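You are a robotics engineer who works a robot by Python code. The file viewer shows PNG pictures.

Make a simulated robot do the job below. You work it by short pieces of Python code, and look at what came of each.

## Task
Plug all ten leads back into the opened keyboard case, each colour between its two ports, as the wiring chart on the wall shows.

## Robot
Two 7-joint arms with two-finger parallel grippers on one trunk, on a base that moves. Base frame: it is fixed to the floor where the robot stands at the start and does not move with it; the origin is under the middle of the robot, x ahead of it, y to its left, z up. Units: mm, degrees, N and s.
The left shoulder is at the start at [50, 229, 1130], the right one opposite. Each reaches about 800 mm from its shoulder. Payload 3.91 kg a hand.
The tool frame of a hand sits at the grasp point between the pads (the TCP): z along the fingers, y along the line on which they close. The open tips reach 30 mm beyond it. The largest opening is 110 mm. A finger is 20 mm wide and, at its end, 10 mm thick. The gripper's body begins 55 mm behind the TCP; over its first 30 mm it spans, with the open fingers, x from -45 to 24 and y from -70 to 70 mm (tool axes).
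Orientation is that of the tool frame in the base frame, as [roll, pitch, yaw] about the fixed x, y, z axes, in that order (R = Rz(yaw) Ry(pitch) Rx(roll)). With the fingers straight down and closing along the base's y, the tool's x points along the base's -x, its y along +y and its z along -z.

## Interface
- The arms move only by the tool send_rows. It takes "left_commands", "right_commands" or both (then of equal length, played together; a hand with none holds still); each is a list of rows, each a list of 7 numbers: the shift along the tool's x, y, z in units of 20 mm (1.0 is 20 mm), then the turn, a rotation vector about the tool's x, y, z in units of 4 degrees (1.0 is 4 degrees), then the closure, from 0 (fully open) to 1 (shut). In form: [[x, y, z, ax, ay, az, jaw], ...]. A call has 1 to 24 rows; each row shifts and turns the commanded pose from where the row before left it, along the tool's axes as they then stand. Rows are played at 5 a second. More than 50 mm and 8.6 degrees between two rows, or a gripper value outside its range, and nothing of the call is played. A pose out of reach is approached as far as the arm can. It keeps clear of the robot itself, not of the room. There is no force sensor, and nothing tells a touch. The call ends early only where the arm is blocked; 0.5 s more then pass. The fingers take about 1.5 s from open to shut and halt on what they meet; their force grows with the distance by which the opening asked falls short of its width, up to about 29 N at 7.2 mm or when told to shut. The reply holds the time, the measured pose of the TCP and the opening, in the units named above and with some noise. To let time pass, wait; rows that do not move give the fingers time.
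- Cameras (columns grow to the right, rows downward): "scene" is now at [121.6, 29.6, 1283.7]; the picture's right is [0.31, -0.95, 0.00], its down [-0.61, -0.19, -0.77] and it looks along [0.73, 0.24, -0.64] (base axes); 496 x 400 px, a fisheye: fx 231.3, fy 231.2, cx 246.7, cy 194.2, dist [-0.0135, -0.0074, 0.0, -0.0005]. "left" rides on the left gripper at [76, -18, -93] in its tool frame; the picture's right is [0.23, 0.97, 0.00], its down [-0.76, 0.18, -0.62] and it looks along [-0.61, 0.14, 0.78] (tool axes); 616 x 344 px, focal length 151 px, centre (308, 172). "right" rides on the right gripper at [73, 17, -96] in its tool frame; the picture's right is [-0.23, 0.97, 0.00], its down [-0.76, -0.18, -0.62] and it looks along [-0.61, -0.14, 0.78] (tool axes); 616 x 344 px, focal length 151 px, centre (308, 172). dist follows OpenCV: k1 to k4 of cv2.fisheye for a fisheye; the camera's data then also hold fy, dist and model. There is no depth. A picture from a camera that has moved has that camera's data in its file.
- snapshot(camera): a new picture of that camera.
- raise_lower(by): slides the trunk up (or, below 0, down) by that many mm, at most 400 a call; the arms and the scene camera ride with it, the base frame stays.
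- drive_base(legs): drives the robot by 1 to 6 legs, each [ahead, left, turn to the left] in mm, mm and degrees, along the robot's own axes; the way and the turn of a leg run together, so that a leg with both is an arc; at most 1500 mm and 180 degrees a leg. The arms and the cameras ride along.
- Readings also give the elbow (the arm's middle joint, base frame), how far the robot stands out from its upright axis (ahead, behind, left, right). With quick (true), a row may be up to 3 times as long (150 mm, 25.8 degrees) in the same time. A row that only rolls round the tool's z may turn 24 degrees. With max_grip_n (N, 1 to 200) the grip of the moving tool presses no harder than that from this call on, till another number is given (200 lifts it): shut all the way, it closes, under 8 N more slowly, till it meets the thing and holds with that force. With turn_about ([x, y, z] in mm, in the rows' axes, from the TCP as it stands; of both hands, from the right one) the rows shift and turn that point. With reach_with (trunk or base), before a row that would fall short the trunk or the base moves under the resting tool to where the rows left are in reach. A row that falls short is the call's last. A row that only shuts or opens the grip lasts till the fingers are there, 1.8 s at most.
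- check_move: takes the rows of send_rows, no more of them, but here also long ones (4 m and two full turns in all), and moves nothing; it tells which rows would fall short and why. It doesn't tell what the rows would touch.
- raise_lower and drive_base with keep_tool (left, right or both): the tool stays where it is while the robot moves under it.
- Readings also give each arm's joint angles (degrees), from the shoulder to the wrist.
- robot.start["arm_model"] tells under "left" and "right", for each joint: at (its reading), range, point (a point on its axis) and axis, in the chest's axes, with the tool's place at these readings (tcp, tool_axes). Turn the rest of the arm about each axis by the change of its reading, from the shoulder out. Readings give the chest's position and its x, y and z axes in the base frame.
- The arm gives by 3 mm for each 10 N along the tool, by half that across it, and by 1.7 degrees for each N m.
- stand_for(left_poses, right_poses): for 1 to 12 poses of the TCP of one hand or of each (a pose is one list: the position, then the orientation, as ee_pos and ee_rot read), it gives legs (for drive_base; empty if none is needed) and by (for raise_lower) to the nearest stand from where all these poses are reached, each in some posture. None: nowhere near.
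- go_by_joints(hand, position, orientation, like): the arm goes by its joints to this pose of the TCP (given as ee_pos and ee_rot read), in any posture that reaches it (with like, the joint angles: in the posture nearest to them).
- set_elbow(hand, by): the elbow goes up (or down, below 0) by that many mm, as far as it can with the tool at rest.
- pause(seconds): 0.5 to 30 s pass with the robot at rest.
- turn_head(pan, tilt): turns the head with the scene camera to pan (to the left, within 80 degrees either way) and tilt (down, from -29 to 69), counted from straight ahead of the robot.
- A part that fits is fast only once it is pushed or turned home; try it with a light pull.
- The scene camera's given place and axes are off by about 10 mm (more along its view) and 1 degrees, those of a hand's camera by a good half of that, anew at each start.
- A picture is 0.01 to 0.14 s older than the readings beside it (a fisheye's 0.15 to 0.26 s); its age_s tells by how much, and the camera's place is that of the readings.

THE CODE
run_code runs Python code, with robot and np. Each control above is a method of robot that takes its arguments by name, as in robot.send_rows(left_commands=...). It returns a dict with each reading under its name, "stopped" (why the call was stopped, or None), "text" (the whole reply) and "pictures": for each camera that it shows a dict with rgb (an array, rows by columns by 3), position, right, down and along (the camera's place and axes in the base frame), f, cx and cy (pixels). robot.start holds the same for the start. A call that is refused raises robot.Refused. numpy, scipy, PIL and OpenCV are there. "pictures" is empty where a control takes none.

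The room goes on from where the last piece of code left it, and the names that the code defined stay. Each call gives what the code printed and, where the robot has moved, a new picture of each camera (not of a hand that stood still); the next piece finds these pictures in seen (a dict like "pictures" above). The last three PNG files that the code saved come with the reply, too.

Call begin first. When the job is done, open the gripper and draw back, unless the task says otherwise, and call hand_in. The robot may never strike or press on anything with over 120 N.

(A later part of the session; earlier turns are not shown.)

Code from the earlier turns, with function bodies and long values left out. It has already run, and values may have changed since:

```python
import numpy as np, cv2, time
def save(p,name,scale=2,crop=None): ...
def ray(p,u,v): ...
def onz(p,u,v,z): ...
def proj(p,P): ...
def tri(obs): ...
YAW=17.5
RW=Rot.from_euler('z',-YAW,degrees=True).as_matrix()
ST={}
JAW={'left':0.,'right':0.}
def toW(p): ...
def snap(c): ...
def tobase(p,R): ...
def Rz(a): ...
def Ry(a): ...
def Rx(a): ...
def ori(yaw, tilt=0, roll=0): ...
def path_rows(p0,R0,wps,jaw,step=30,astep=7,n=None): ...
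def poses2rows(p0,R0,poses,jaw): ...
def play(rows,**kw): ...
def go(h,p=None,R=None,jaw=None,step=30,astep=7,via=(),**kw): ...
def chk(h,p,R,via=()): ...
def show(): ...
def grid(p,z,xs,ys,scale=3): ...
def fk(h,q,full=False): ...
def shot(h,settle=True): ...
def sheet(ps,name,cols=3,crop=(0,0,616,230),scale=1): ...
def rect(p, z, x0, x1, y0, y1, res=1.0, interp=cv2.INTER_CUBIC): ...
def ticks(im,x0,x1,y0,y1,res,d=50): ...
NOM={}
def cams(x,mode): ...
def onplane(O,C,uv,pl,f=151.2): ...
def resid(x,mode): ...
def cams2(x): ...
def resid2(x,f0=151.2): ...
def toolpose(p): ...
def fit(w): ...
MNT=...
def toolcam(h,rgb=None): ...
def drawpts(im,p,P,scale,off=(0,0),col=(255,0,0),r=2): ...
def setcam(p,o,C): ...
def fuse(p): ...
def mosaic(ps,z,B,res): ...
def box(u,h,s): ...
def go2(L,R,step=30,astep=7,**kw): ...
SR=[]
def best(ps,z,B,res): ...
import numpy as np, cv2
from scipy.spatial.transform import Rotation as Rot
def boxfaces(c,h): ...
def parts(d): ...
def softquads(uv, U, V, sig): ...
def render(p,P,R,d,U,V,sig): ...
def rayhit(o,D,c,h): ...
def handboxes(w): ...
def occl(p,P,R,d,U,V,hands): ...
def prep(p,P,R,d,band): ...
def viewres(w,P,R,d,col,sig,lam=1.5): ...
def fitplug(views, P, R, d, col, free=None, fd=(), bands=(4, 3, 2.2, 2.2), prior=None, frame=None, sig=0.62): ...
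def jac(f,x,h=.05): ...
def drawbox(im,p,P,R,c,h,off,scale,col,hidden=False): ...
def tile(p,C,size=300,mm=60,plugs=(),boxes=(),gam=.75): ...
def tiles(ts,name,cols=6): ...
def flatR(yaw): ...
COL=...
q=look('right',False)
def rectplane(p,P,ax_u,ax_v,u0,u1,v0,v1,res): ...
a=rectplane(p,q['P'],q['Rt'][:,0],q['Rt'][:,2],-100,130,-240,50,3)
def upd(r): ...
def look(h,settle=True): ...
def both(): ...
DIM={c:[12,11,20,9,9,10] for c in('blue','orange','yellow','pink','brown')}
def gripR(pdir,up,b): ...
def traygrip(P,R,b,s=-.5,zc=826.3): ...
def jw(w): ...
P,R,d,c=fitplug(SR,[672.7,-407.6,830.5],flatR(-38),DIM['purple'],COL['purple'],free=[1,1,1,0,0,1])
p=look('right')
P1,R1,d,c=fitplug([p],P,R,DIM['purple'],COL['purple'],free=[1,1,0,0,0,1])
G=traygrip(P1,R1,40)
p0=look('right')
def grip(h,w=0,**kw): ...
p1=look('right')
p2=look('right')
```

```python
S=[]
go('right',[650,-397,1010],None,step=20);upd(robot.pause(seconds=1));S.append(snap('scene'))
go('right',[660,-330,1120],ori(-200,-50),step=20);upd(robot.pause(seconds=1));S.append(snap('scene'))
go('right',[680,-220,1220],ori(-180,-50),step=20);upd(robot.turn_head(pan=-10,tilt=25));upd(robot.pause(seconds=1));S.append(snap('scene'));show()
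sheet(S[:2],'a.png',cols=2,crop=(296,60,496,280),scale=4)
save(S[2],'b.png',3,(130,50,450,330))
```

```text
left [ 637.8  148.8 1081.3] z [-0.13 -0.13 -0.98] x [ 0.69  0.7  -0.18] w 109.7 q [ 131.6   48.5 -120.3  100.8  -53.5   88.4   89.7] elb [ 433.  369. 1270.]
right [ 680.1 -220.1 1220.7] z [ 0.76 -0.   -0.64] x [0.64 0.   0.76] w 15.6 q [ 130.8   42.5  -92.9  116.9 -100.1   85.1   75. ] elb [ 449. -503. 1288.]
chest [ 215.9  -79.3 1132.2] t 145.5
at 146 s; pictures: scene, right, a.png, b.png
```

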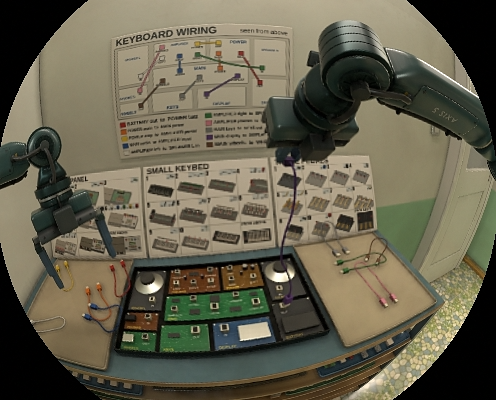

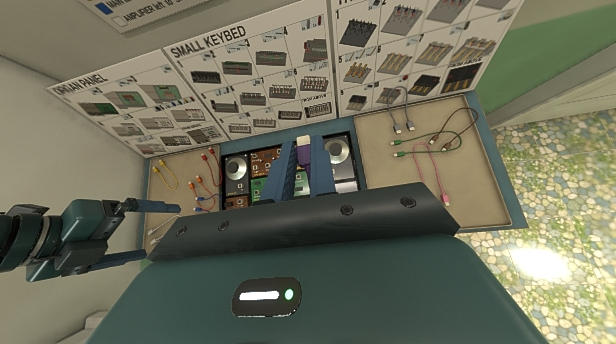

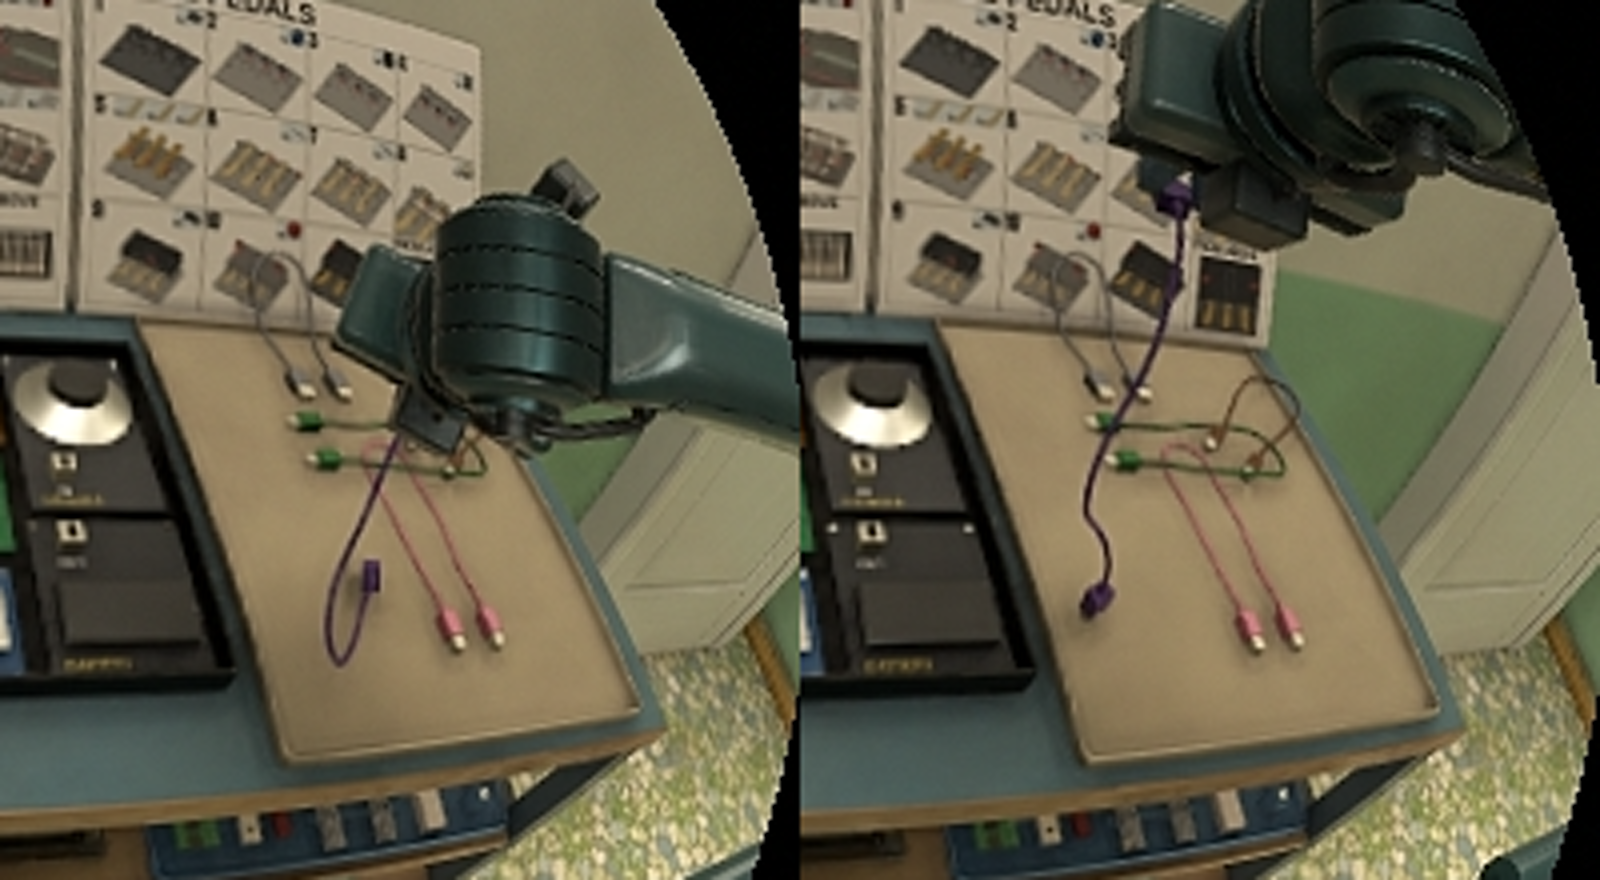

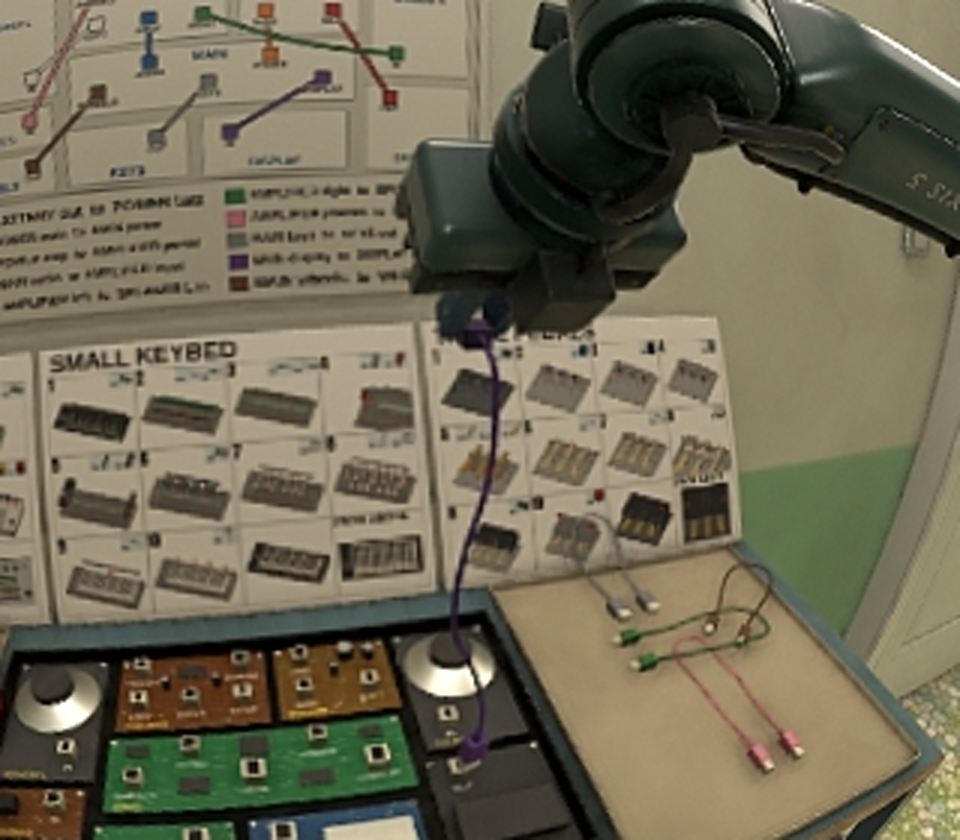

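```python
go('left',[690,-60,1000],ori(270,35),via=[([660,60,1040],ori(250,20))]);show()
S=[]
for i in range(4):
    S.append(look('left'))
s=snap('scene')
def blobs(p,c,k=5):
    im=cv2.GaussianBlur(p['rgb'],(0,0),.7).astype(np.float32)+6
    ref=np.array(COL[c],np.float32)+6;ch=np.log(im)-np.log(im).mean(-1,keepdims=True);cr=np.log(ref)-np.log(ref).mean()
    return np.linalg.norm(ch-cr,axis=-1)
sheet(S,'a.png',cols=2,crop=(180,0,440,200),scale=3)
```

```text
left [ 691.   -61.5 1000.5] z [-0.   -0.57 -0.82] x [ 0.    0.82 -0.57] w 109.7 q [ 114.8   28.8 -118.9   95.8  -43.6   44.9  134.3] elb [ 524.  283. 1238.]
right [ 680.  -220.3 1220.2] z [ 0.76 -0.   -0.64] x [0.64 0.   0.76] w 15.6 q [ 130.9   42.4  -92.9  116.7 -100.    85.1   74.9] elb [ 452. -501. 1287.]
chest [ 215.3  -80.3 1129.4] t 147.8
at 150 s; pictures: scene, left, a.png
```

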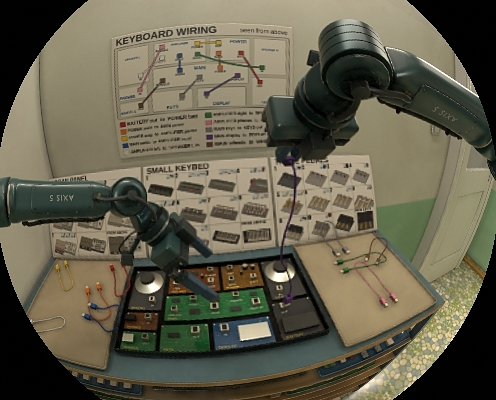

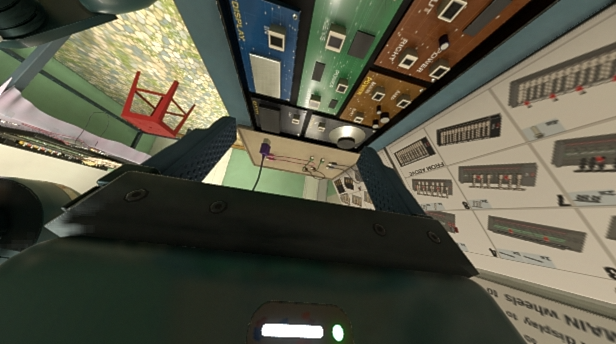

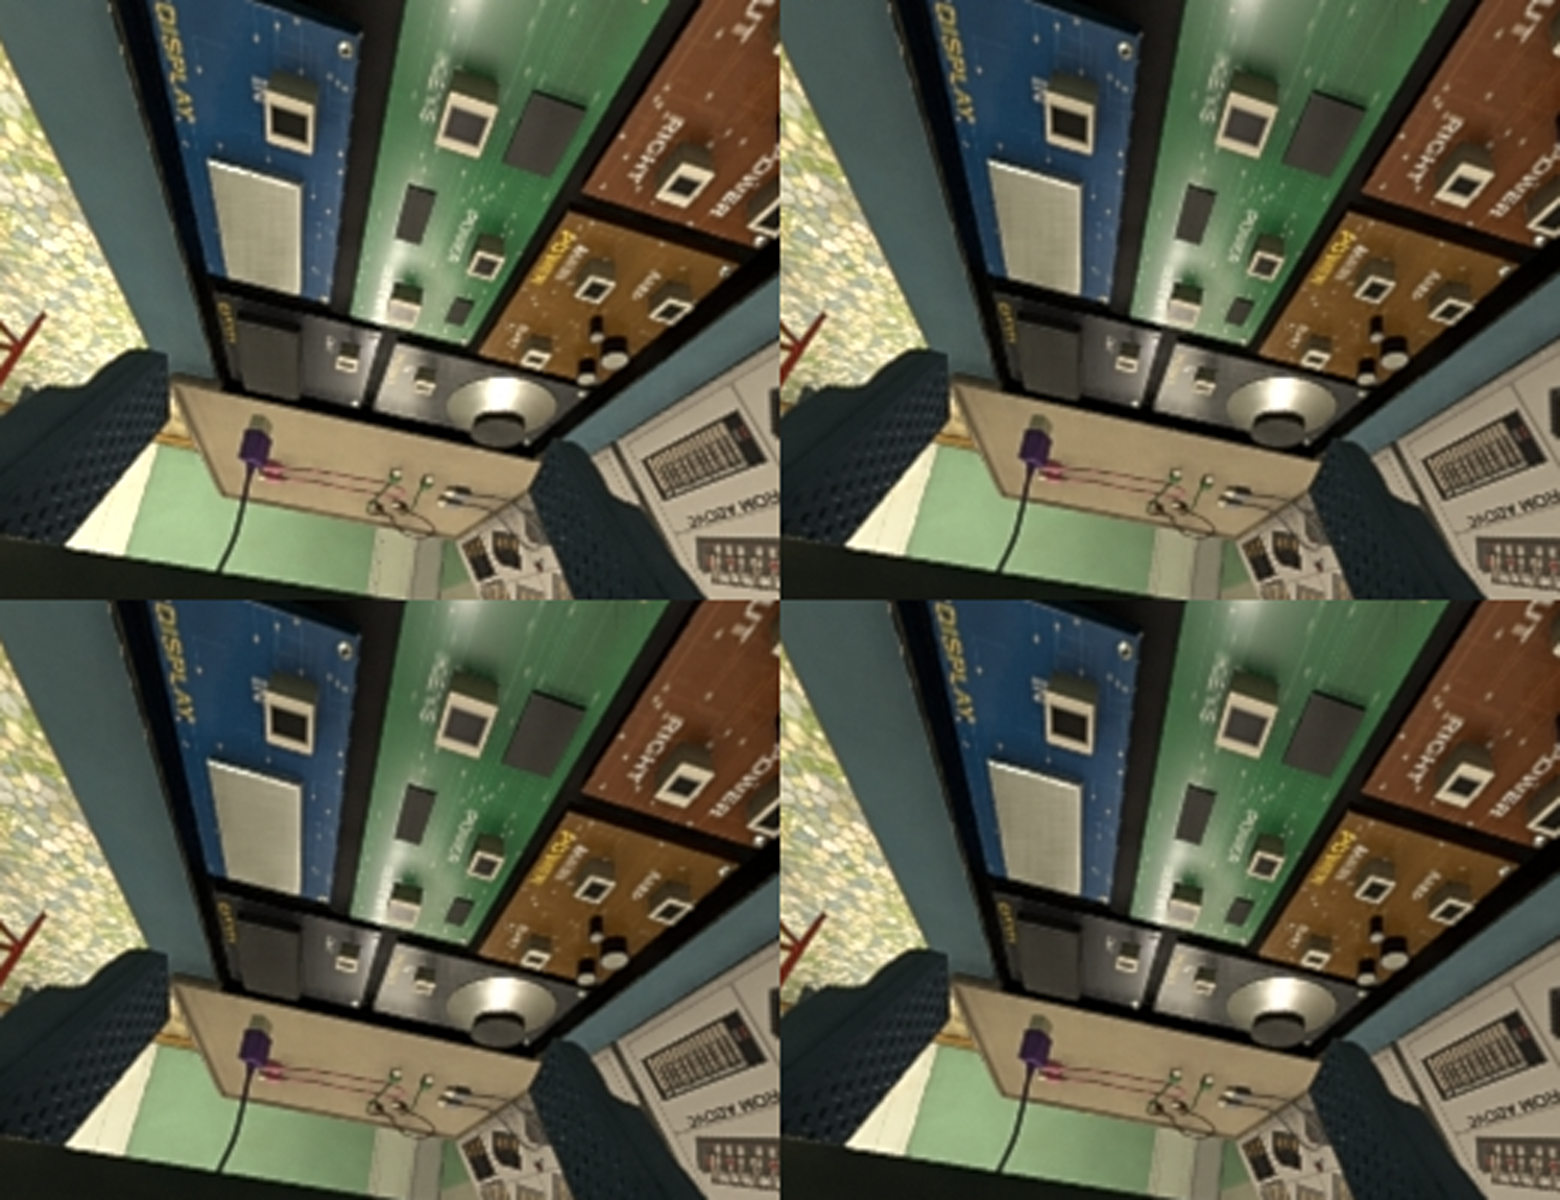

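```python
Ph,e=tri([(S[0],180+255/3,447/3),(s,288,299)]);print(Ph,e)
go('left',[640,0,1040],ori(180,0));go('left',[600,-20,1040],ori(60,0));
V=[]
for dp,yaw in[([-50,90,35],-25),([-60,0,35],0),([-50,-50,35],25)]:
    R=ori(yaw,35);c=chk('left',Ph+dp,R)['text']
    if 'every' not in c: print(c);continue
    go('left',Ph+dp,R);V.append(look('left'));print(ST['left_q'])
tiles([tile(p,Ph,400,120) for p in V],'a.png')
```

```text
[ 634.59716437 -233.49466211  926.44425431] [array([0.7, 1.1]), array([-0.3,  1.1])]
left err [-1.5  0.9 -2.7] 0.4
left err [ 0.9 -0.8  2. ] 0.3
[ 109.8    7.7 -107.5  122.  -117.7   68.8  -81.4]
[ 107.4  -16.7 -102.8   97.5 -107.7   84.9  -62.9]
left hand would fall short: row 1 (row 1: joint 2 at its end (1 is at the shoulder); short by 24.0 mm and 11.0 degrees; no clear posture reaches the last pose from here; it does with the base -71.0 mm ahead and -71.0 to the left; it does with the tool turned by [-9.0, -8.0, -9.0] degrees about the base axes; with reach_with the robot looks for a place from which the rows are in reach)
at 162 s; pictures: scene, left, a.png
```

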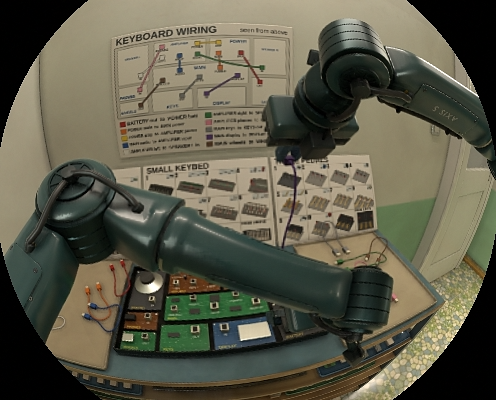

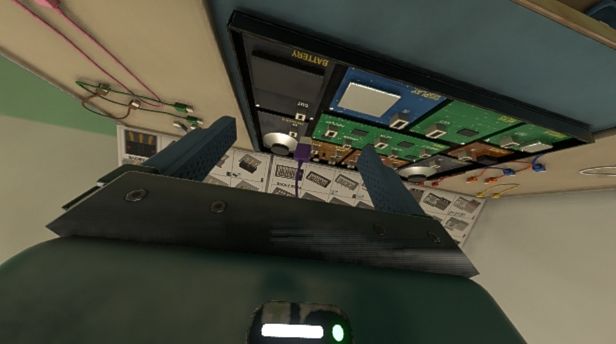

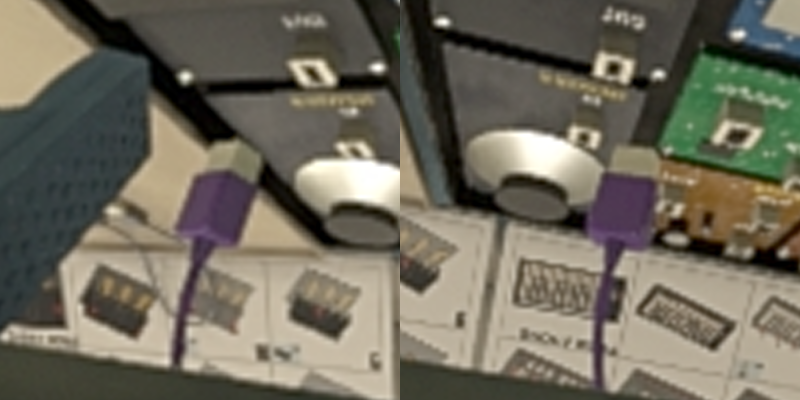

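```python
def axisR(z,roll):
    z=np.array(z,float);z/=np.linalg.norm(z);x=np.array([1.,0,0]) if abs(z[0])<.9 else np.array([0,1.,0]);x=x-z*(x@z);x/=np.linalg.norm(x)
    return np.stack([x,np.cross(z,x),z],1)@Rz(roll)
def multifit(V,P,z,c,rolls=(0,30,60,90,120,150),verbose=True):
    out=[]
    for ro in rolls:
        r=fitplug(V,P,axisR(z,ro),DIM[c],COL[c],bands=(4,3,2.2));out.append(r)
    # common-pixel comparison
    out.sort(key=lambda r:r[3])
    if verbose:
        for r in out: print(r[0].round(1),'z',r[1][:,2].round(2),'x',r[1][:,0].round(2),round(r[3],2))
    return out[0]
t0=time.time()
VV=V+[S[0]]
Ph,e=tri([(V[0],*(np.round(proj(V[0],Ph)[0])+[(215-200)/400*2*int(60*151.2/np.dot(Ph-V[0]['position'],V[0]['along'])),(205-200)/8])),(V[1],302,152),(S[0],180+255/3,447/3)]);print(Ph,e)
r=multifit(VV,Ph,[0,.2,-1],'purple');print(time.time()-t0)
tiles([tile(p,r[0],400,60,plugs=[r[:3]]) for p in VV],'a.png')
```

```text
[ 634.13080463 -227.12816891  927.72290172] [array([0.2, 0.2]), array([ 0.1, -0.5]), array([-0. ,  0.2])]
[ 633.4 -226.5  929. ] z [ 0.07  0.07 -1.  ] x [ 0.31 -0.95 -0.05] 9.78
[ 633.4 -226.5  929. ] z [ 0.07  0.07 -1.  ] x [ 0.31 -0.95 -0.05] 9.78
[ 633.6 -226.4  929.5] z [ 0.01  0.13 -0.99] x [ 0.97 -0.25 -0.02] 12.49
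[ 633.6 -226.4  929.5] z [ 0.01  0.13 -0.99] x [ 0.97 -0.25 -0.02] 12.52
[ 634.  -226.8  929.6] z [-0.06  0.16 -0.98] x [-0.56 -0.82 -0.1 ] 12.67
[ 634.  -226.7  929.6] z [-0.06  0.16 -0.98] x [-0.56 -0.82 -0.1 ] 12.69
3.345647096633911
at 162 s; pictures: a.png
```

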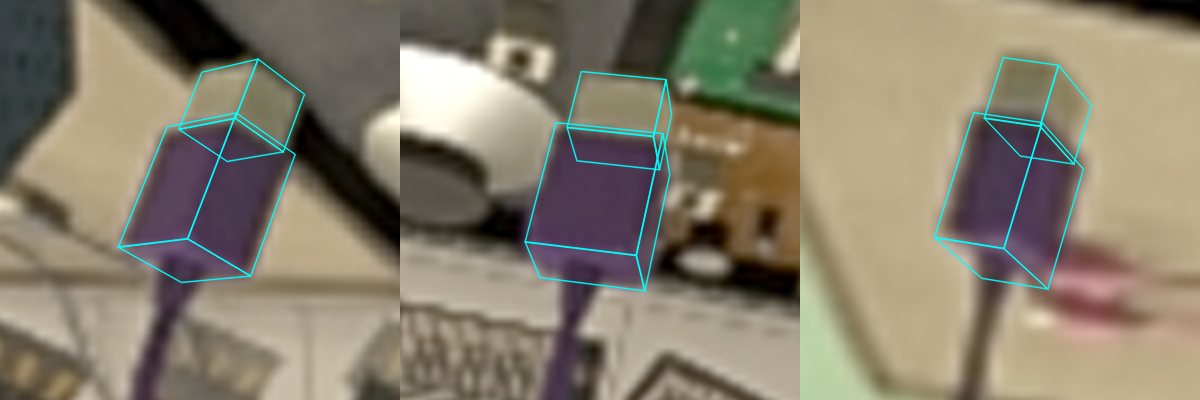

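```python
go('left',[580,60,1020],ori(20,20),via=[([560,-100,990],ori(0,30))])
upd(robot.turn_head(pan=0,tilt=45))
Rl=gripR(np.array([np.cos(.35),np.sin(.35),0]),np.array([0,0,1.]),40)
wps=[([620,-440,1190],ori(-135,-50)),([610,-440,1120],ori(-135,-50)),([660,-420,1020],ori(-145,-50)),([690,-405,920],Rl)]
print(chk('right',*wps[-1],via=wps[:-1])['text'])
go('right',*wps[1],via=wps[:1],step=20);upd(robot.pause(seconds=1));s1=snap('scene')
go('right',*wps[-1],via=wps[2:3],step=12);s2=snap('scene')
sheet([s1,s2],'a.png',cols=2,crop=(296,60,496,300),scale=3);show()
```

```text
left err [-1.7 -1.3 -1.4] 0.1
every row is in reach
right err [-1.8  2.1  1.4] 0.2
right err [ 2.9 -1.8 -0.8] 0.3
left [ 578.1   58.3 1018.9] z [ 0.32  0.12 -0.94] x [-0.88 -0.32 -0.34] w 109.7 q [ 114.3   40.1 -100.7  132.5  -91.6   88.6  -69. ] elb [ 496.  336. 1235.]
right [ 692.9 -406.8  919.2] z [ 0.72  0.26 -0.64] x [0.6  0.22 0.77] w 15.6 q [  88.    84.3 -107.   120.2 -129.4   27.9   37.9] elb [ 320. -614. 1130.]
chest [ 214.6  -80.2 1136.3] t 175.9
at 176 s; pictures: scene, right, left, a.png
```

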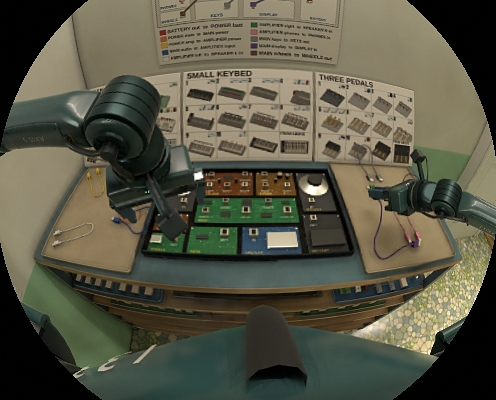

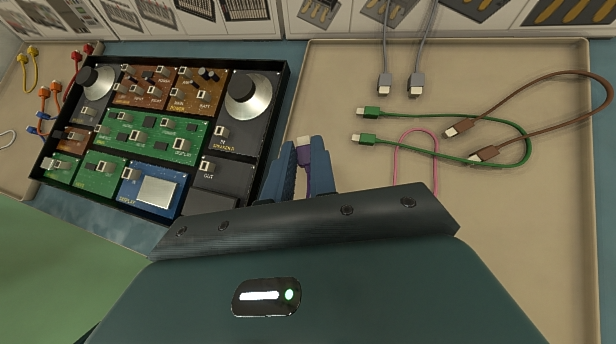

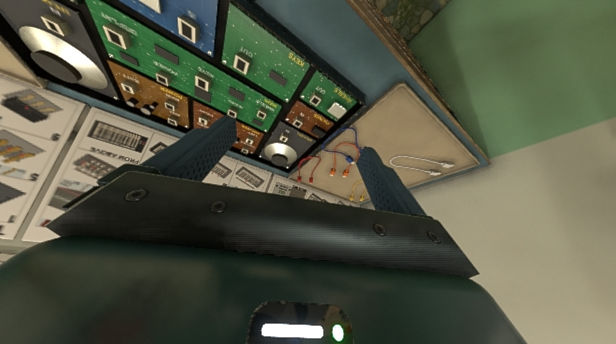

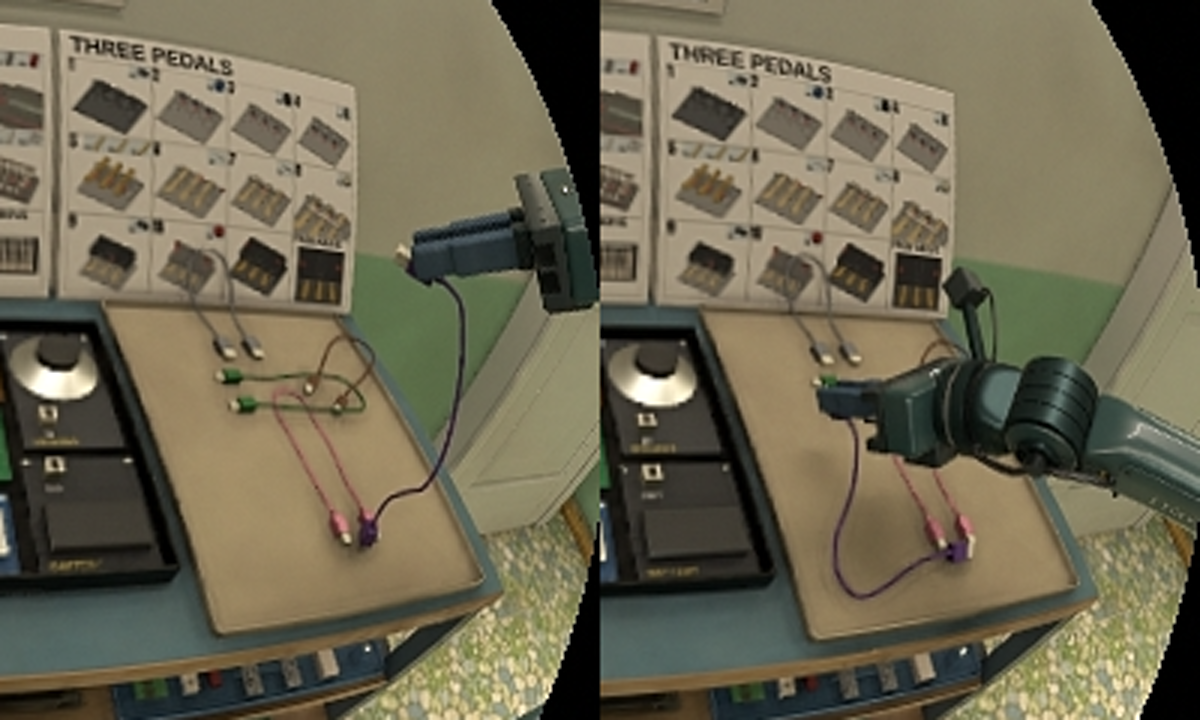

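```python
G=traygrip(np.array([705,-392,830.]),flatR(20),40)
go('right',G[0]+[0,0,10],G[1],step=15);go('right',G[0]+[0,0,1],G[1],step=4)
grip('right',34)
go('right',G[0]+[0,0,70],G[1],step=20)
pr=look('right')
go('right',[640,-330,1060],ori(-90,-10),jaw=jw(34))
# yellow
V=[]
for P,R in[([720,300,960],ori(135,-25)),([800,380,930],ori(200,-40))]:
    print(chk('left',P,R)['text']);go('left',P,R,jaw=jw(40));V.append(look('left'));print(ST['left_e'].round(),ST['left_q'],ST['r']['stands out'])
B=(740,940,340,540)
save(ticks(best(V[::-1],835,B,4),*B,4),'a.png',1)
```

```text
right width 33.6
right err [-0.6 -2.1 -0.6] 0.4
every row is in reach
[ 377.  439. 1143.] [ 96.3  72.9 -98.9  92.9 -76.5  64.4 -28.1] [554.0, 295.0, 578.0, 555.0]
every row is in reach
left err [1.7 1.3 0.6] 0.2
[ 402.  429. 1132.] [  90.5   67.2 -101.3   88.5 -122.3   51.8   55.7] [620.0, 295.0, 567.0, 555.0]
at 192 s; pictures: scene, right, left, a.png
```

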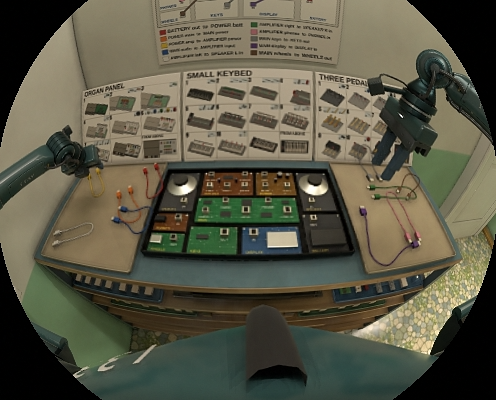

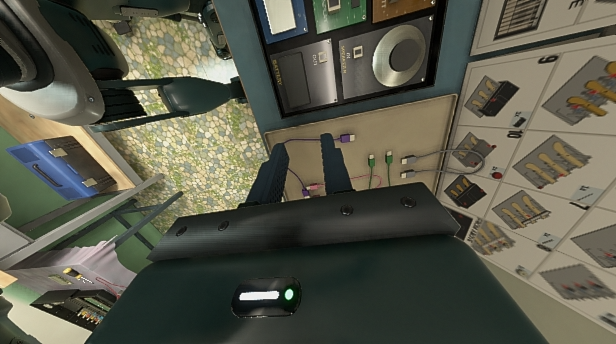

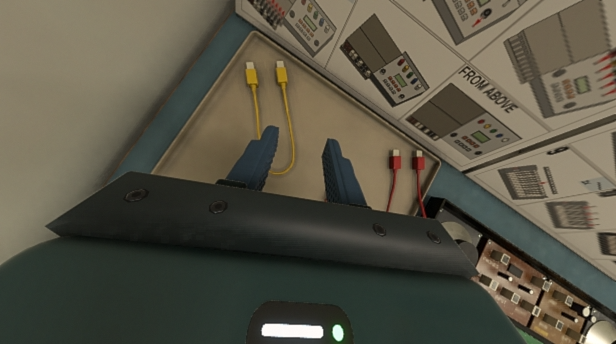

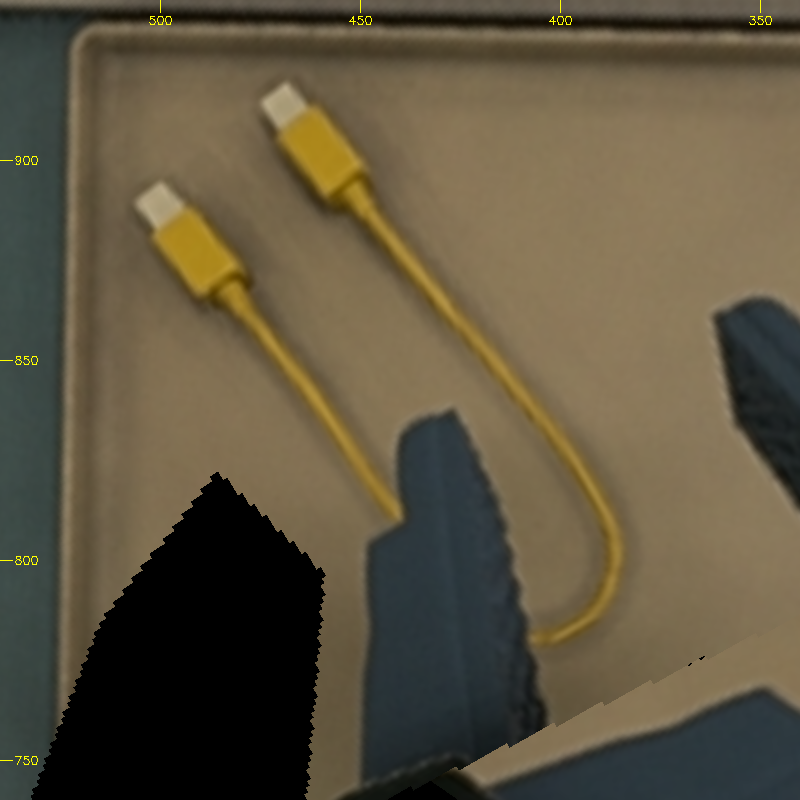

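```python
def hover_tray(h,c,P,R,b,V=(),dz=45,via=(),op=16):
    G=traygrip(P,R,b);t=chk(h,G[0],G[1],via=list(via)+[(G[0]+[0,0,dz],G[1])])['text']
    if 'every' not in t: print(t);return None
    go(h,G[0]+[0,0,dz],G[1],via=via,jaw=jw(DIM[c][0]+op));p=look(h)
    P,R,d,cost=fitplug(list(V)+[p],P,R,DIM[c],COL[c],free=[1,1,0,0,0,1]);P,R,d,cost=fitplug([p],P,R,DIM[c],COL[c],free=[1,1,0,0,0,1],bands=(2.2,))
    print('plug',P.round(1),R[:,2].round(2),round(cost,1),ST[h+'_q'],ST[h+'_e'].round())
    return P,R,p
HELD={}
def take_tray(h,c,P,R,b,lift=60,s=-.5):
    G=traygrip(P,R,b,s=s,zc=826.6)
    go(h,G[0]+[0,0,8],G[1],step=15);go(h,G[0],G[1],step=4);print('at',(ST[h][0]-G[0]).round(1))
    p0=look(h,False);grip(h);p1=look(h,False)
    Pt,Rt=ST[h];g=Rt.T@(P-Pt);g[1]=0;HELD[h]=dict(c=c,g=g,R=G[1].T@R);print(g.round(1))
    go(h,Pt+[0,0,lift],G[1],step=15);p2=look(h)
    return [tile(p,p['P']+p['Rt']@[0,0,27],400,100) for p in(p0,p2)]
def plugpose(h,T=None):
    Pt,Rt=T or ST[h];return Pt+Rt@HELD[h]['g'],Rt@HELD[h]['R'],DIM[HELD[h]['c']]
r=fitplug(V,[901,460,830.3],flatR(37),DIM['yellow'],COL['yellow'],free=[1,1,0,0,0,1]);print(r)
H=hover_tray('left','yellow',r[0],r[1],35)
tiles([tile(H[2],H[0],500,120,plugs=[(H[0],H[1],DIM['yellow'])])],'a.png')
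```

```text
(array([902.20963322, 459.86991859, 830.3       ]), array([[-0.63180815,  0.        ,  0.7751248 ],
       [ 0.7751248 ,  0.        ,  0.63180815],
       [ 0.        ,  1.        ,  0.        ]]), array([12., 11., 20.,  9.,  9., 10.]), np.float64(6.812666800835548))
plug [901.2 459.3 830.3] [0.78 0.63 0.  ] 4.5 [  80.5   49.5  -99.7   58.1 -144.2   45.6   80. ] [ 481.  372. 1093.]
at 194 s; pictures: scene, left, a.png
```

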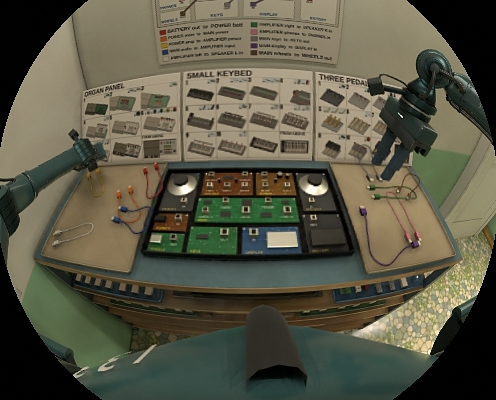

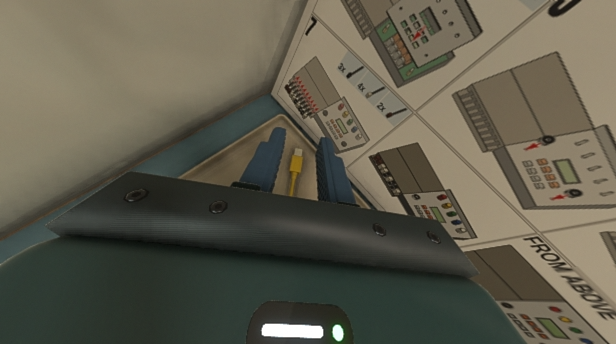

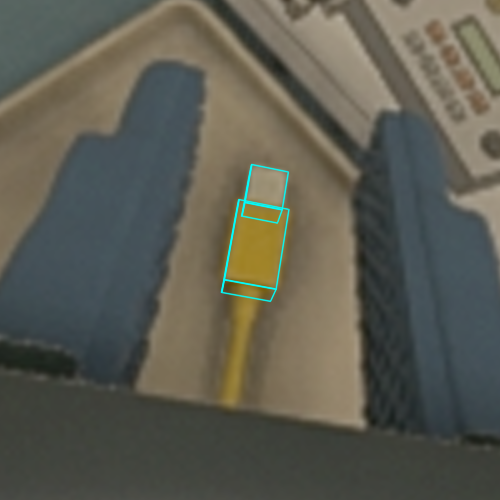

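```python
T=take_tray('left','yellow',H[0],H[1],35)
go('left',[790,370,1100],ori(200,-50),step=20)
go('left',[740,200,1230],ori(110,-45),step=25);upd(robot.turn_head(pan=0,tilt=30));show()
tiles(T,'a.png')
```

```text
at [ 0.1 -0.  -0.3]
left width 11.7
[-6.6  0.  28. ]
left err [-1.5  1.5  1.2] 0.3
left [ 740.8  199.7 1231.3] z [ 0.24 -0.67 -0.7 ] x [ 0.24 -0.66  0.71] w 11.7 q [109.9  54.9 -76.6  72.  -54.2  89.3 -41.3] elb [ 448.  393. 1207.]
right [ 640.  -331.9 1059.3] z [ 0.01  0.18 -0.98] x [-0.    0.98  0.18] w 33.6 q [111.7  60.9 -96.6 107.7 -69.5  90.7 -42.3] elb [ 423. -573. 1198.]
chest [ 216.3  -79.6 1136.7] t 206.4
at 207 s; pictures: scene, left, a.png
```

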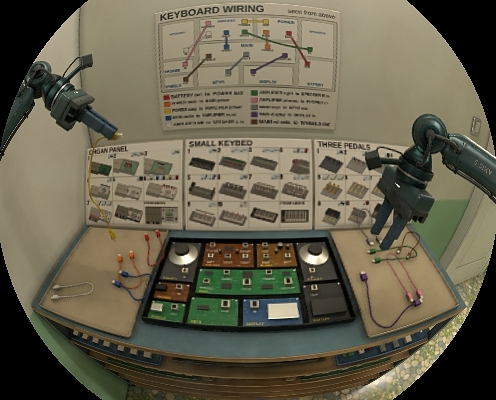

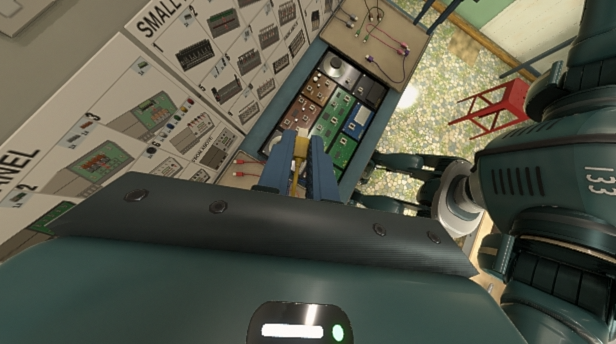

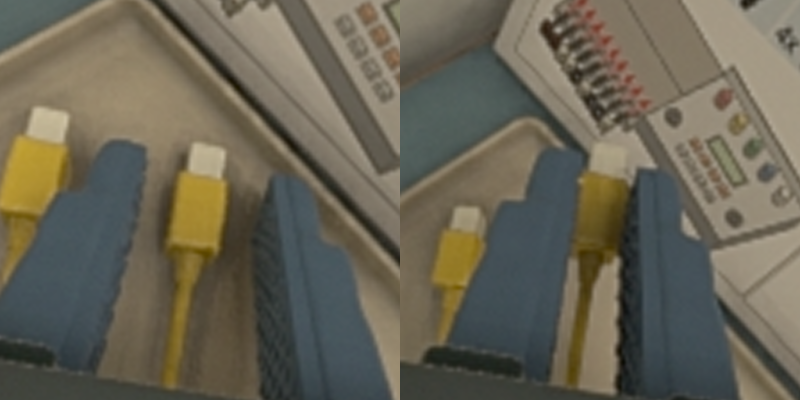

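```python
def colmap(p,c):
    im=cv2.GaussianBlur(p['rgb'],(0,0),.6).astype(np.float32)+8
    ref=np.array(COL[c],np.float32)+8;L=np.log(im);ch=L-L.mean(-1,keepdims=True);cr=np.log(ref)-np.log(ref).mean()
    n=max(np.linalg.norm(cr),.15);u=cr/np.linalg.norm(cr);a=ch@u;perp=np.linalg.norm(ch-a[...,None]*u,axis=-1)
    return np.exp(-.5*(perp/(.06+.1*n))**2-.5*((a/n-1)/.35)**2-.5*((L.mean(-1)-np.log(ref).mean()+.15)/.6)**2).astype(np.float32)
def find3d(V,c,lo,hi,d=2.5):
    g=np.stack(np.meshgrid(*[np.arange(a,b,d) for a,b in zip(lo,hi)],indexing='ij'),-1).reshape(-1,3);sc=np.zeros(len(g));C=(np.array(lo)+hi)/2
    for p in V:
        s=3.5*p['f']/np.linalg.norm(C-p['position']);m=colmap(p,c);m=cv2.GaussianBlur(m,(0,0),s)-.8*cv2.GaussianBlur(m,(0,0),4*s)
        uv=np.nan_to_num(proj(p,g),nan=-9);u=np.round(uv).astype(int);ok=(u[:,0]>=0)&(u[:,1]>=0)&(u[:,0]<m.shape[1])&(u[:,1]<m.shape[0])
        v=np.zeros(len(g));v[ok]=m[u[ok,1],u[ok,0]];sc+=np.log(np.maximum(v,0)+.05)*(.5 if p.get('model') else 1)
    k=np.argmax(sc);return g[k],sc[k]/len(V)
def aim(C,yaw,b=35,back=60,dz=12):
    R=ori(yaw,b);return C-R@[0,0,27]-Rz(yaw)@[back,0,0]+[0,0,dz],R
def mv(h,P,R,via=(),**kw):
    t=chk(h,P,R,via=via)['text']
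    if 'every' not in t: print('NO',t[:330]);return False
    go(h,P,R,via=via,**kw);return True
go('left',[730,-60,1270],ori(90,-45),step=25)
C=np.array([725,-45,1000.]);V=[]
mv('right',*aim(C,30,back=110),jaw=jw(60));V.append(look('right'))
mv('right',*aim(C,-15,back=100));V.append(look('right'));s=snap('scene')
Ph,sc=find3d(V,'yellow',C-[60,60,70],C+[60,60,70]);print(Ph,sc);show()
tiles([tile(p,Ph,400,150) for p in V+[s]],'a.png')
```

```text
left err [-0.9  2.2 -2. ] 0.3
right err [ 1.7  2.1 -1.6] 0.4
[ 735.   -12.5 1010. ] -0.9648602849141156
left [ 729.3  -57.8 1268. ] z [-0.   -0.71 -0.71] x [-0.01 -0.71  0.71] w 11.7 q [113.   21.7 -74.8  61.8 -50.9  85.8 -37.6] elb [ 536.  247. 1249.]
right [ 612.7  -16.6 1034.3] z [ 0.55 -0.15 -0.82] x [-0.79  0.22 -0.57] w 59.8 q [ 111.8   -1.5  -96.   104.3 -100.8   95.8  -60.6] elb [ 557. -281. 1240.]
chest [ 216.6  -80.3 1128.8] t 216.6
at 217 s; pictures: scene, right, left, a.png
```

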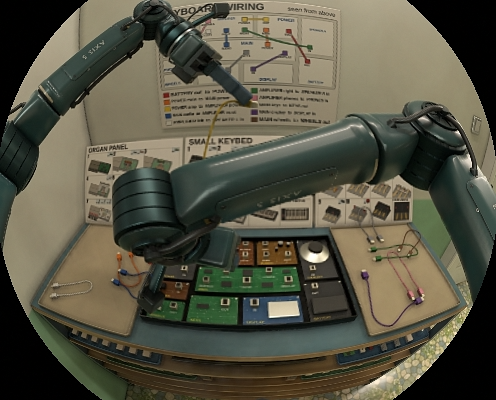

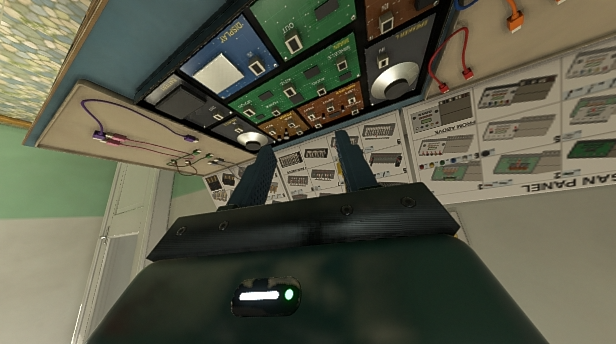

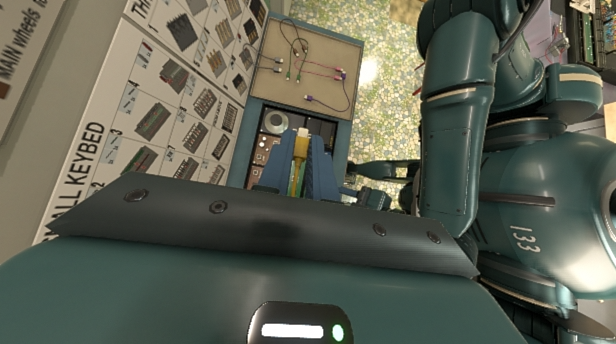

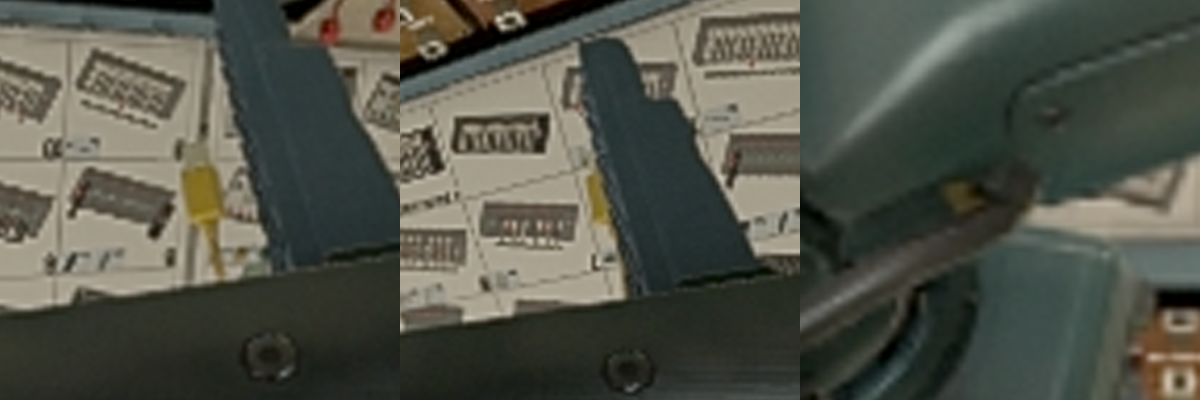

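```python
def inspect(h,c,Ph,yaws,back=40,V0=()):
    V=[]
    for y in yaws:
        if mv(h,*aim(Ph,y,back=back,dz=8),jaw=jw(60)): V.append(look(h))
    P,sc=find3d(V+list(V0),c,Ph-20,Ph+20,1.25);print('blob',P,round(sc,2))
    r=multifit(V,P,[0,0,-1],c,rolls=(0,30,60,90,120,150) if DIM[c][3]!=DIM[c][4] else (0,22,45,67))
    return r,V
r,V=inspect('right','yellow',Ph,[-20,20,60])
tiles([tile(p,r[0],400,60,plugs=[r[:3]]) for p in V],'a.png');show()
```

```text
right err [-0.4  1.6 -1.9] 0.3
blob [ 740.   -10.  1007.5] -0.49
[ 740.2   -9.7 1006. ] z [ 0.06  0.02 -1.  ] x [ 0.68 -0.74  0.03] 10.14
[ 740.2   -9.7 1006. ] z [ 0.06  0.02 -1.  ] x [ 0.68 -0.74  0.02] 10.15
[ 741.1   -9.6 1005.6] z [ 0.1   0.03 -0.99] x [ 0.97 -0.22  0.09] 11.42
[ 741.1   -9.6 1005.6] z [ 0.09  0.03 -1.  ] x [ 0.97 -0.22  0.09] 11.44
left [ 729.3  -57.8 1268. ] z [-0.   -0.71 -0.71] x [-0.01 -0.71  0.71] w 11.7 q [113.   21.7 -74.8  61.8 -50.9  85.8 -37.6] elb [ 536.  247. 1249.]
right [ 707.2  -60.8 1041. ] z [ 0.29  0.5  -0.82] x [-0.41 -0.71 -0.58] w 59.8 q [ 100.6   27.9  -90.8  100.4  -88.4   58.2 -164.9] elb [ 546. -438. 1181.]
chest [ 216.5  -80.3 1128.8] t 222.6
at 223 s; pictures: scene, right, a.png
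```

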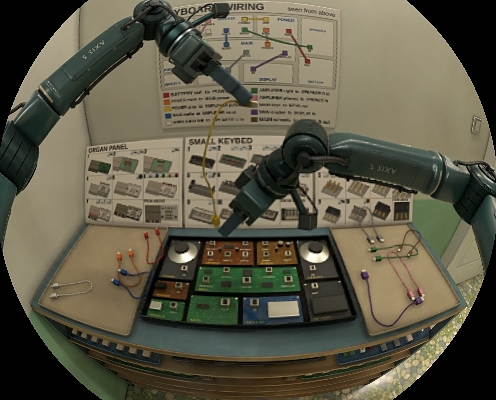

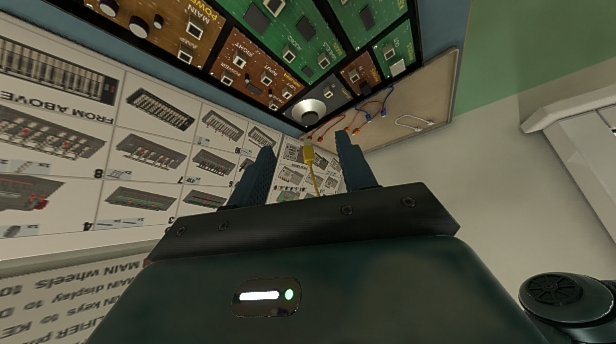

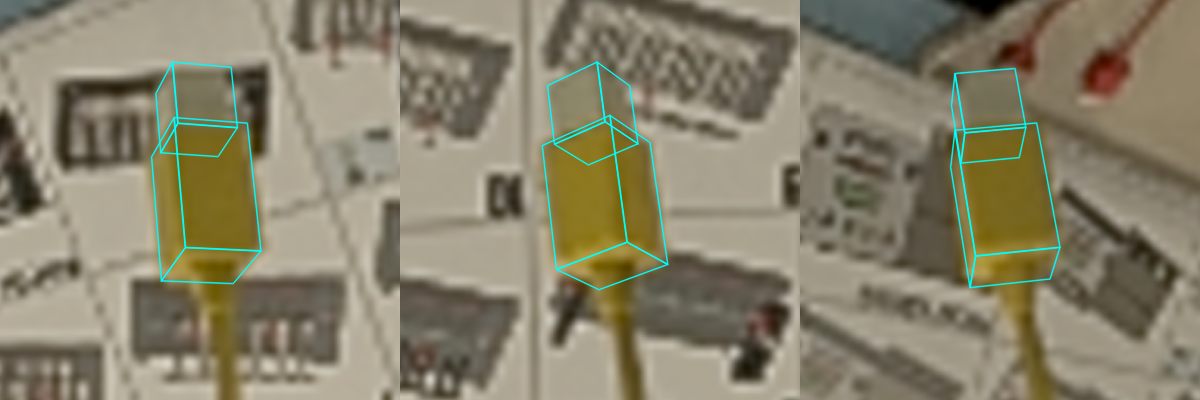

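```python
GA=np.array([1,0,25.6])
def airgrip(P,R,c,yawpref,b=33):
    # 'up' = plug face towards the camera. rectangular tips: wide axis must be 'up'
    opts=[(R[:,0],0),(-R[:,0],0)]+([(R[:,1],1),(-R[:,1],1)] if DIM[c][3]==DIM[c][4] else [])
    want=-Rz(yawpref)[:,0];up=max(opts,key=lambda o:o[0]@want)[0]
    Rt=gripR(R[:,2],up,b);yaw=np.degrees(np.arctan2(-up[1],-up[0]))
    return P-Rt@GA,Rt,up,yaw
def approach_air(h,c,r,V,yawpref,b=33):
    P,R=r[:2];Pt,Rt,up,yaw=airgrip(P,R,c,yawpref,b);print('yaw',round(yaw))
    if not mv(h,Pt+up*35,Rt,jaw=jw(36)): return
    p=look(h);r=fitplug(list(V)+[p],P,R,DIM[c],COL[c],bands=(3,2.2));print('moved',(r[0]-P).round(1),round(r[3],1))
    P,R=r[:2];Pt,Rt,up,yaw=airgrip(P,R,c,yaw,b)
    go(h,Pt+up*4,Rt,step=10);go(h,Pt,Rt,step=4);q=look(h)
    r2=fitplug([q],P,R,DIM[c],COL[c],free=[0,1,1,0,0,0],frame=np.stack([up,Rt[:,1],R[:,2]],1),bands=(3,2.2))
    d=ST[h][1].T@(r2[0]-ST[h][0]);print('in hand',d.round(1),round(r2[3],1))
    return r2,[tile(p,r[0],400,70,plugs=[r[:3]]),tile(q,r2[0],400,70,plugs=[r2[:3]])]
def close_air(h,c,r):
    Pt,Rt=ST[h];g=Rt.T@(r[0]-Pt)
    if abs(g[1])>1: go(h,Pt+Rt[:,1]*g[1],Rt,step=3)
    grip(h);g[1]=0;Rr=Rt.T@r[1]
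    # snap to pads
    z=Rr[:,2]*[1,0,1];z/=np.linalg.norm(z);y=np.array([0,1.,0]);u=np.cross(y,z)
    Rr=np.stack([u,y,z],1) if abs(Rr[1,1])>abs(Rr[1,0]) else np.stack([y,-u,z],1)
    HELD[h]=dict(c=c,g=g,R=Rr);p=look(h);return tile(p,plugpose(h)[0],400,70,plugs=[plugpose(h)])
r2,T=approach_air('right','yellow',r,V,30)
tiles(T,'a.png')
```

```text
yaw 43
moved [-0.1  0.1 -0.3] 10.3
in hand [ 0.6  0.8 26. ] 10.9
at 226 s; pictures: scene, right, a.png
```

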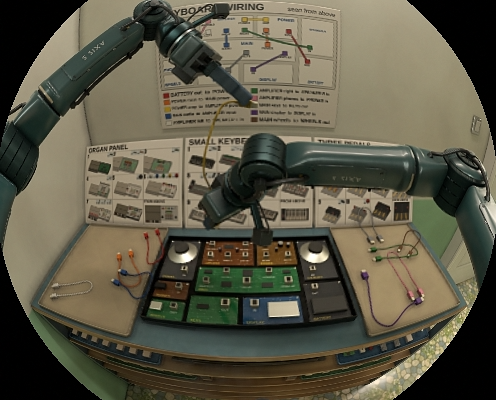

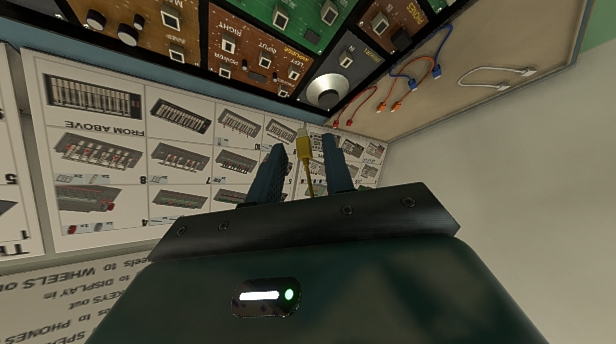

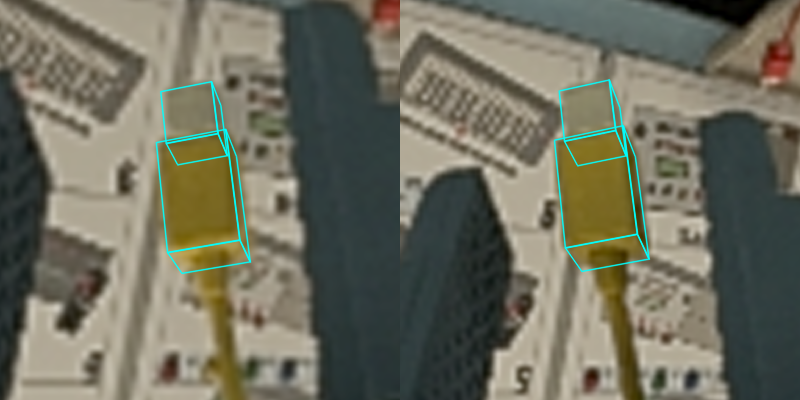

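```python
T=[close_air('right','yellow',r2)]
def toolfor(h,Pp,yaw=0,pitch=0):
    # plug vertical (tip down), camera side towards -x of yaw
    pz=HELD[h]['R'][:,2];b=np.degrees(np.arctan2(pz[0],pz[2]));R=ori(yaw,b+pitch)
    return np.array(Pp,float)-R@HELD[h]['g'],R
def gap(): return float(np.linalg.norm(plugpose('left')[0]-plugpose('right')[0]).round())
print(gap())
go2(([730,-20,1220],ori(80,-40)),toolfor('right',[730,-110,1020],15),step=20);print(gap())
go2(([720,50,1130],ori(45,-5)),toolfor('right',[730,-140,1020],5),step=20);print(gap())
go2(toolfor('left',[730,50,1020],0),toolfor('right',[730,-140,1020],0),step=20);print(gap())
L,Rr=both();show()
for p in(L,Rr):
    for h in('left','right'): T.append(tile(p,plugpose(h)[0],400,70,plugs=[plugpose(h)]))
tiles(T,'a.png',5)
```

```text
right width 11.7
246.0
192.0
207.0
190.0
left [ 708.5   50.2 1038.5] z [ 0.57 -0.01 -0.82] x [-0.82 -0.   -0.57] w 11.7 q [ 108.3   40.7  -98.6  117.  -110.2   78.4 -100.6] elb [ 505.  336. 1205.]
right [ 716.4 -140.1 1041.4] z [ 0.55  0.   -0.83] x [-0.83 -0.   -0.55] w 11.7 q [ 109.2   26.9  -98.9  108.3 -107.2   79.7  -96.1] elb [ 537. -431. 1222.]
chest [ 216.8  -80.4 1131.3] t 234.2
at 234 s; pictures: scene, right, left, a.png
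```

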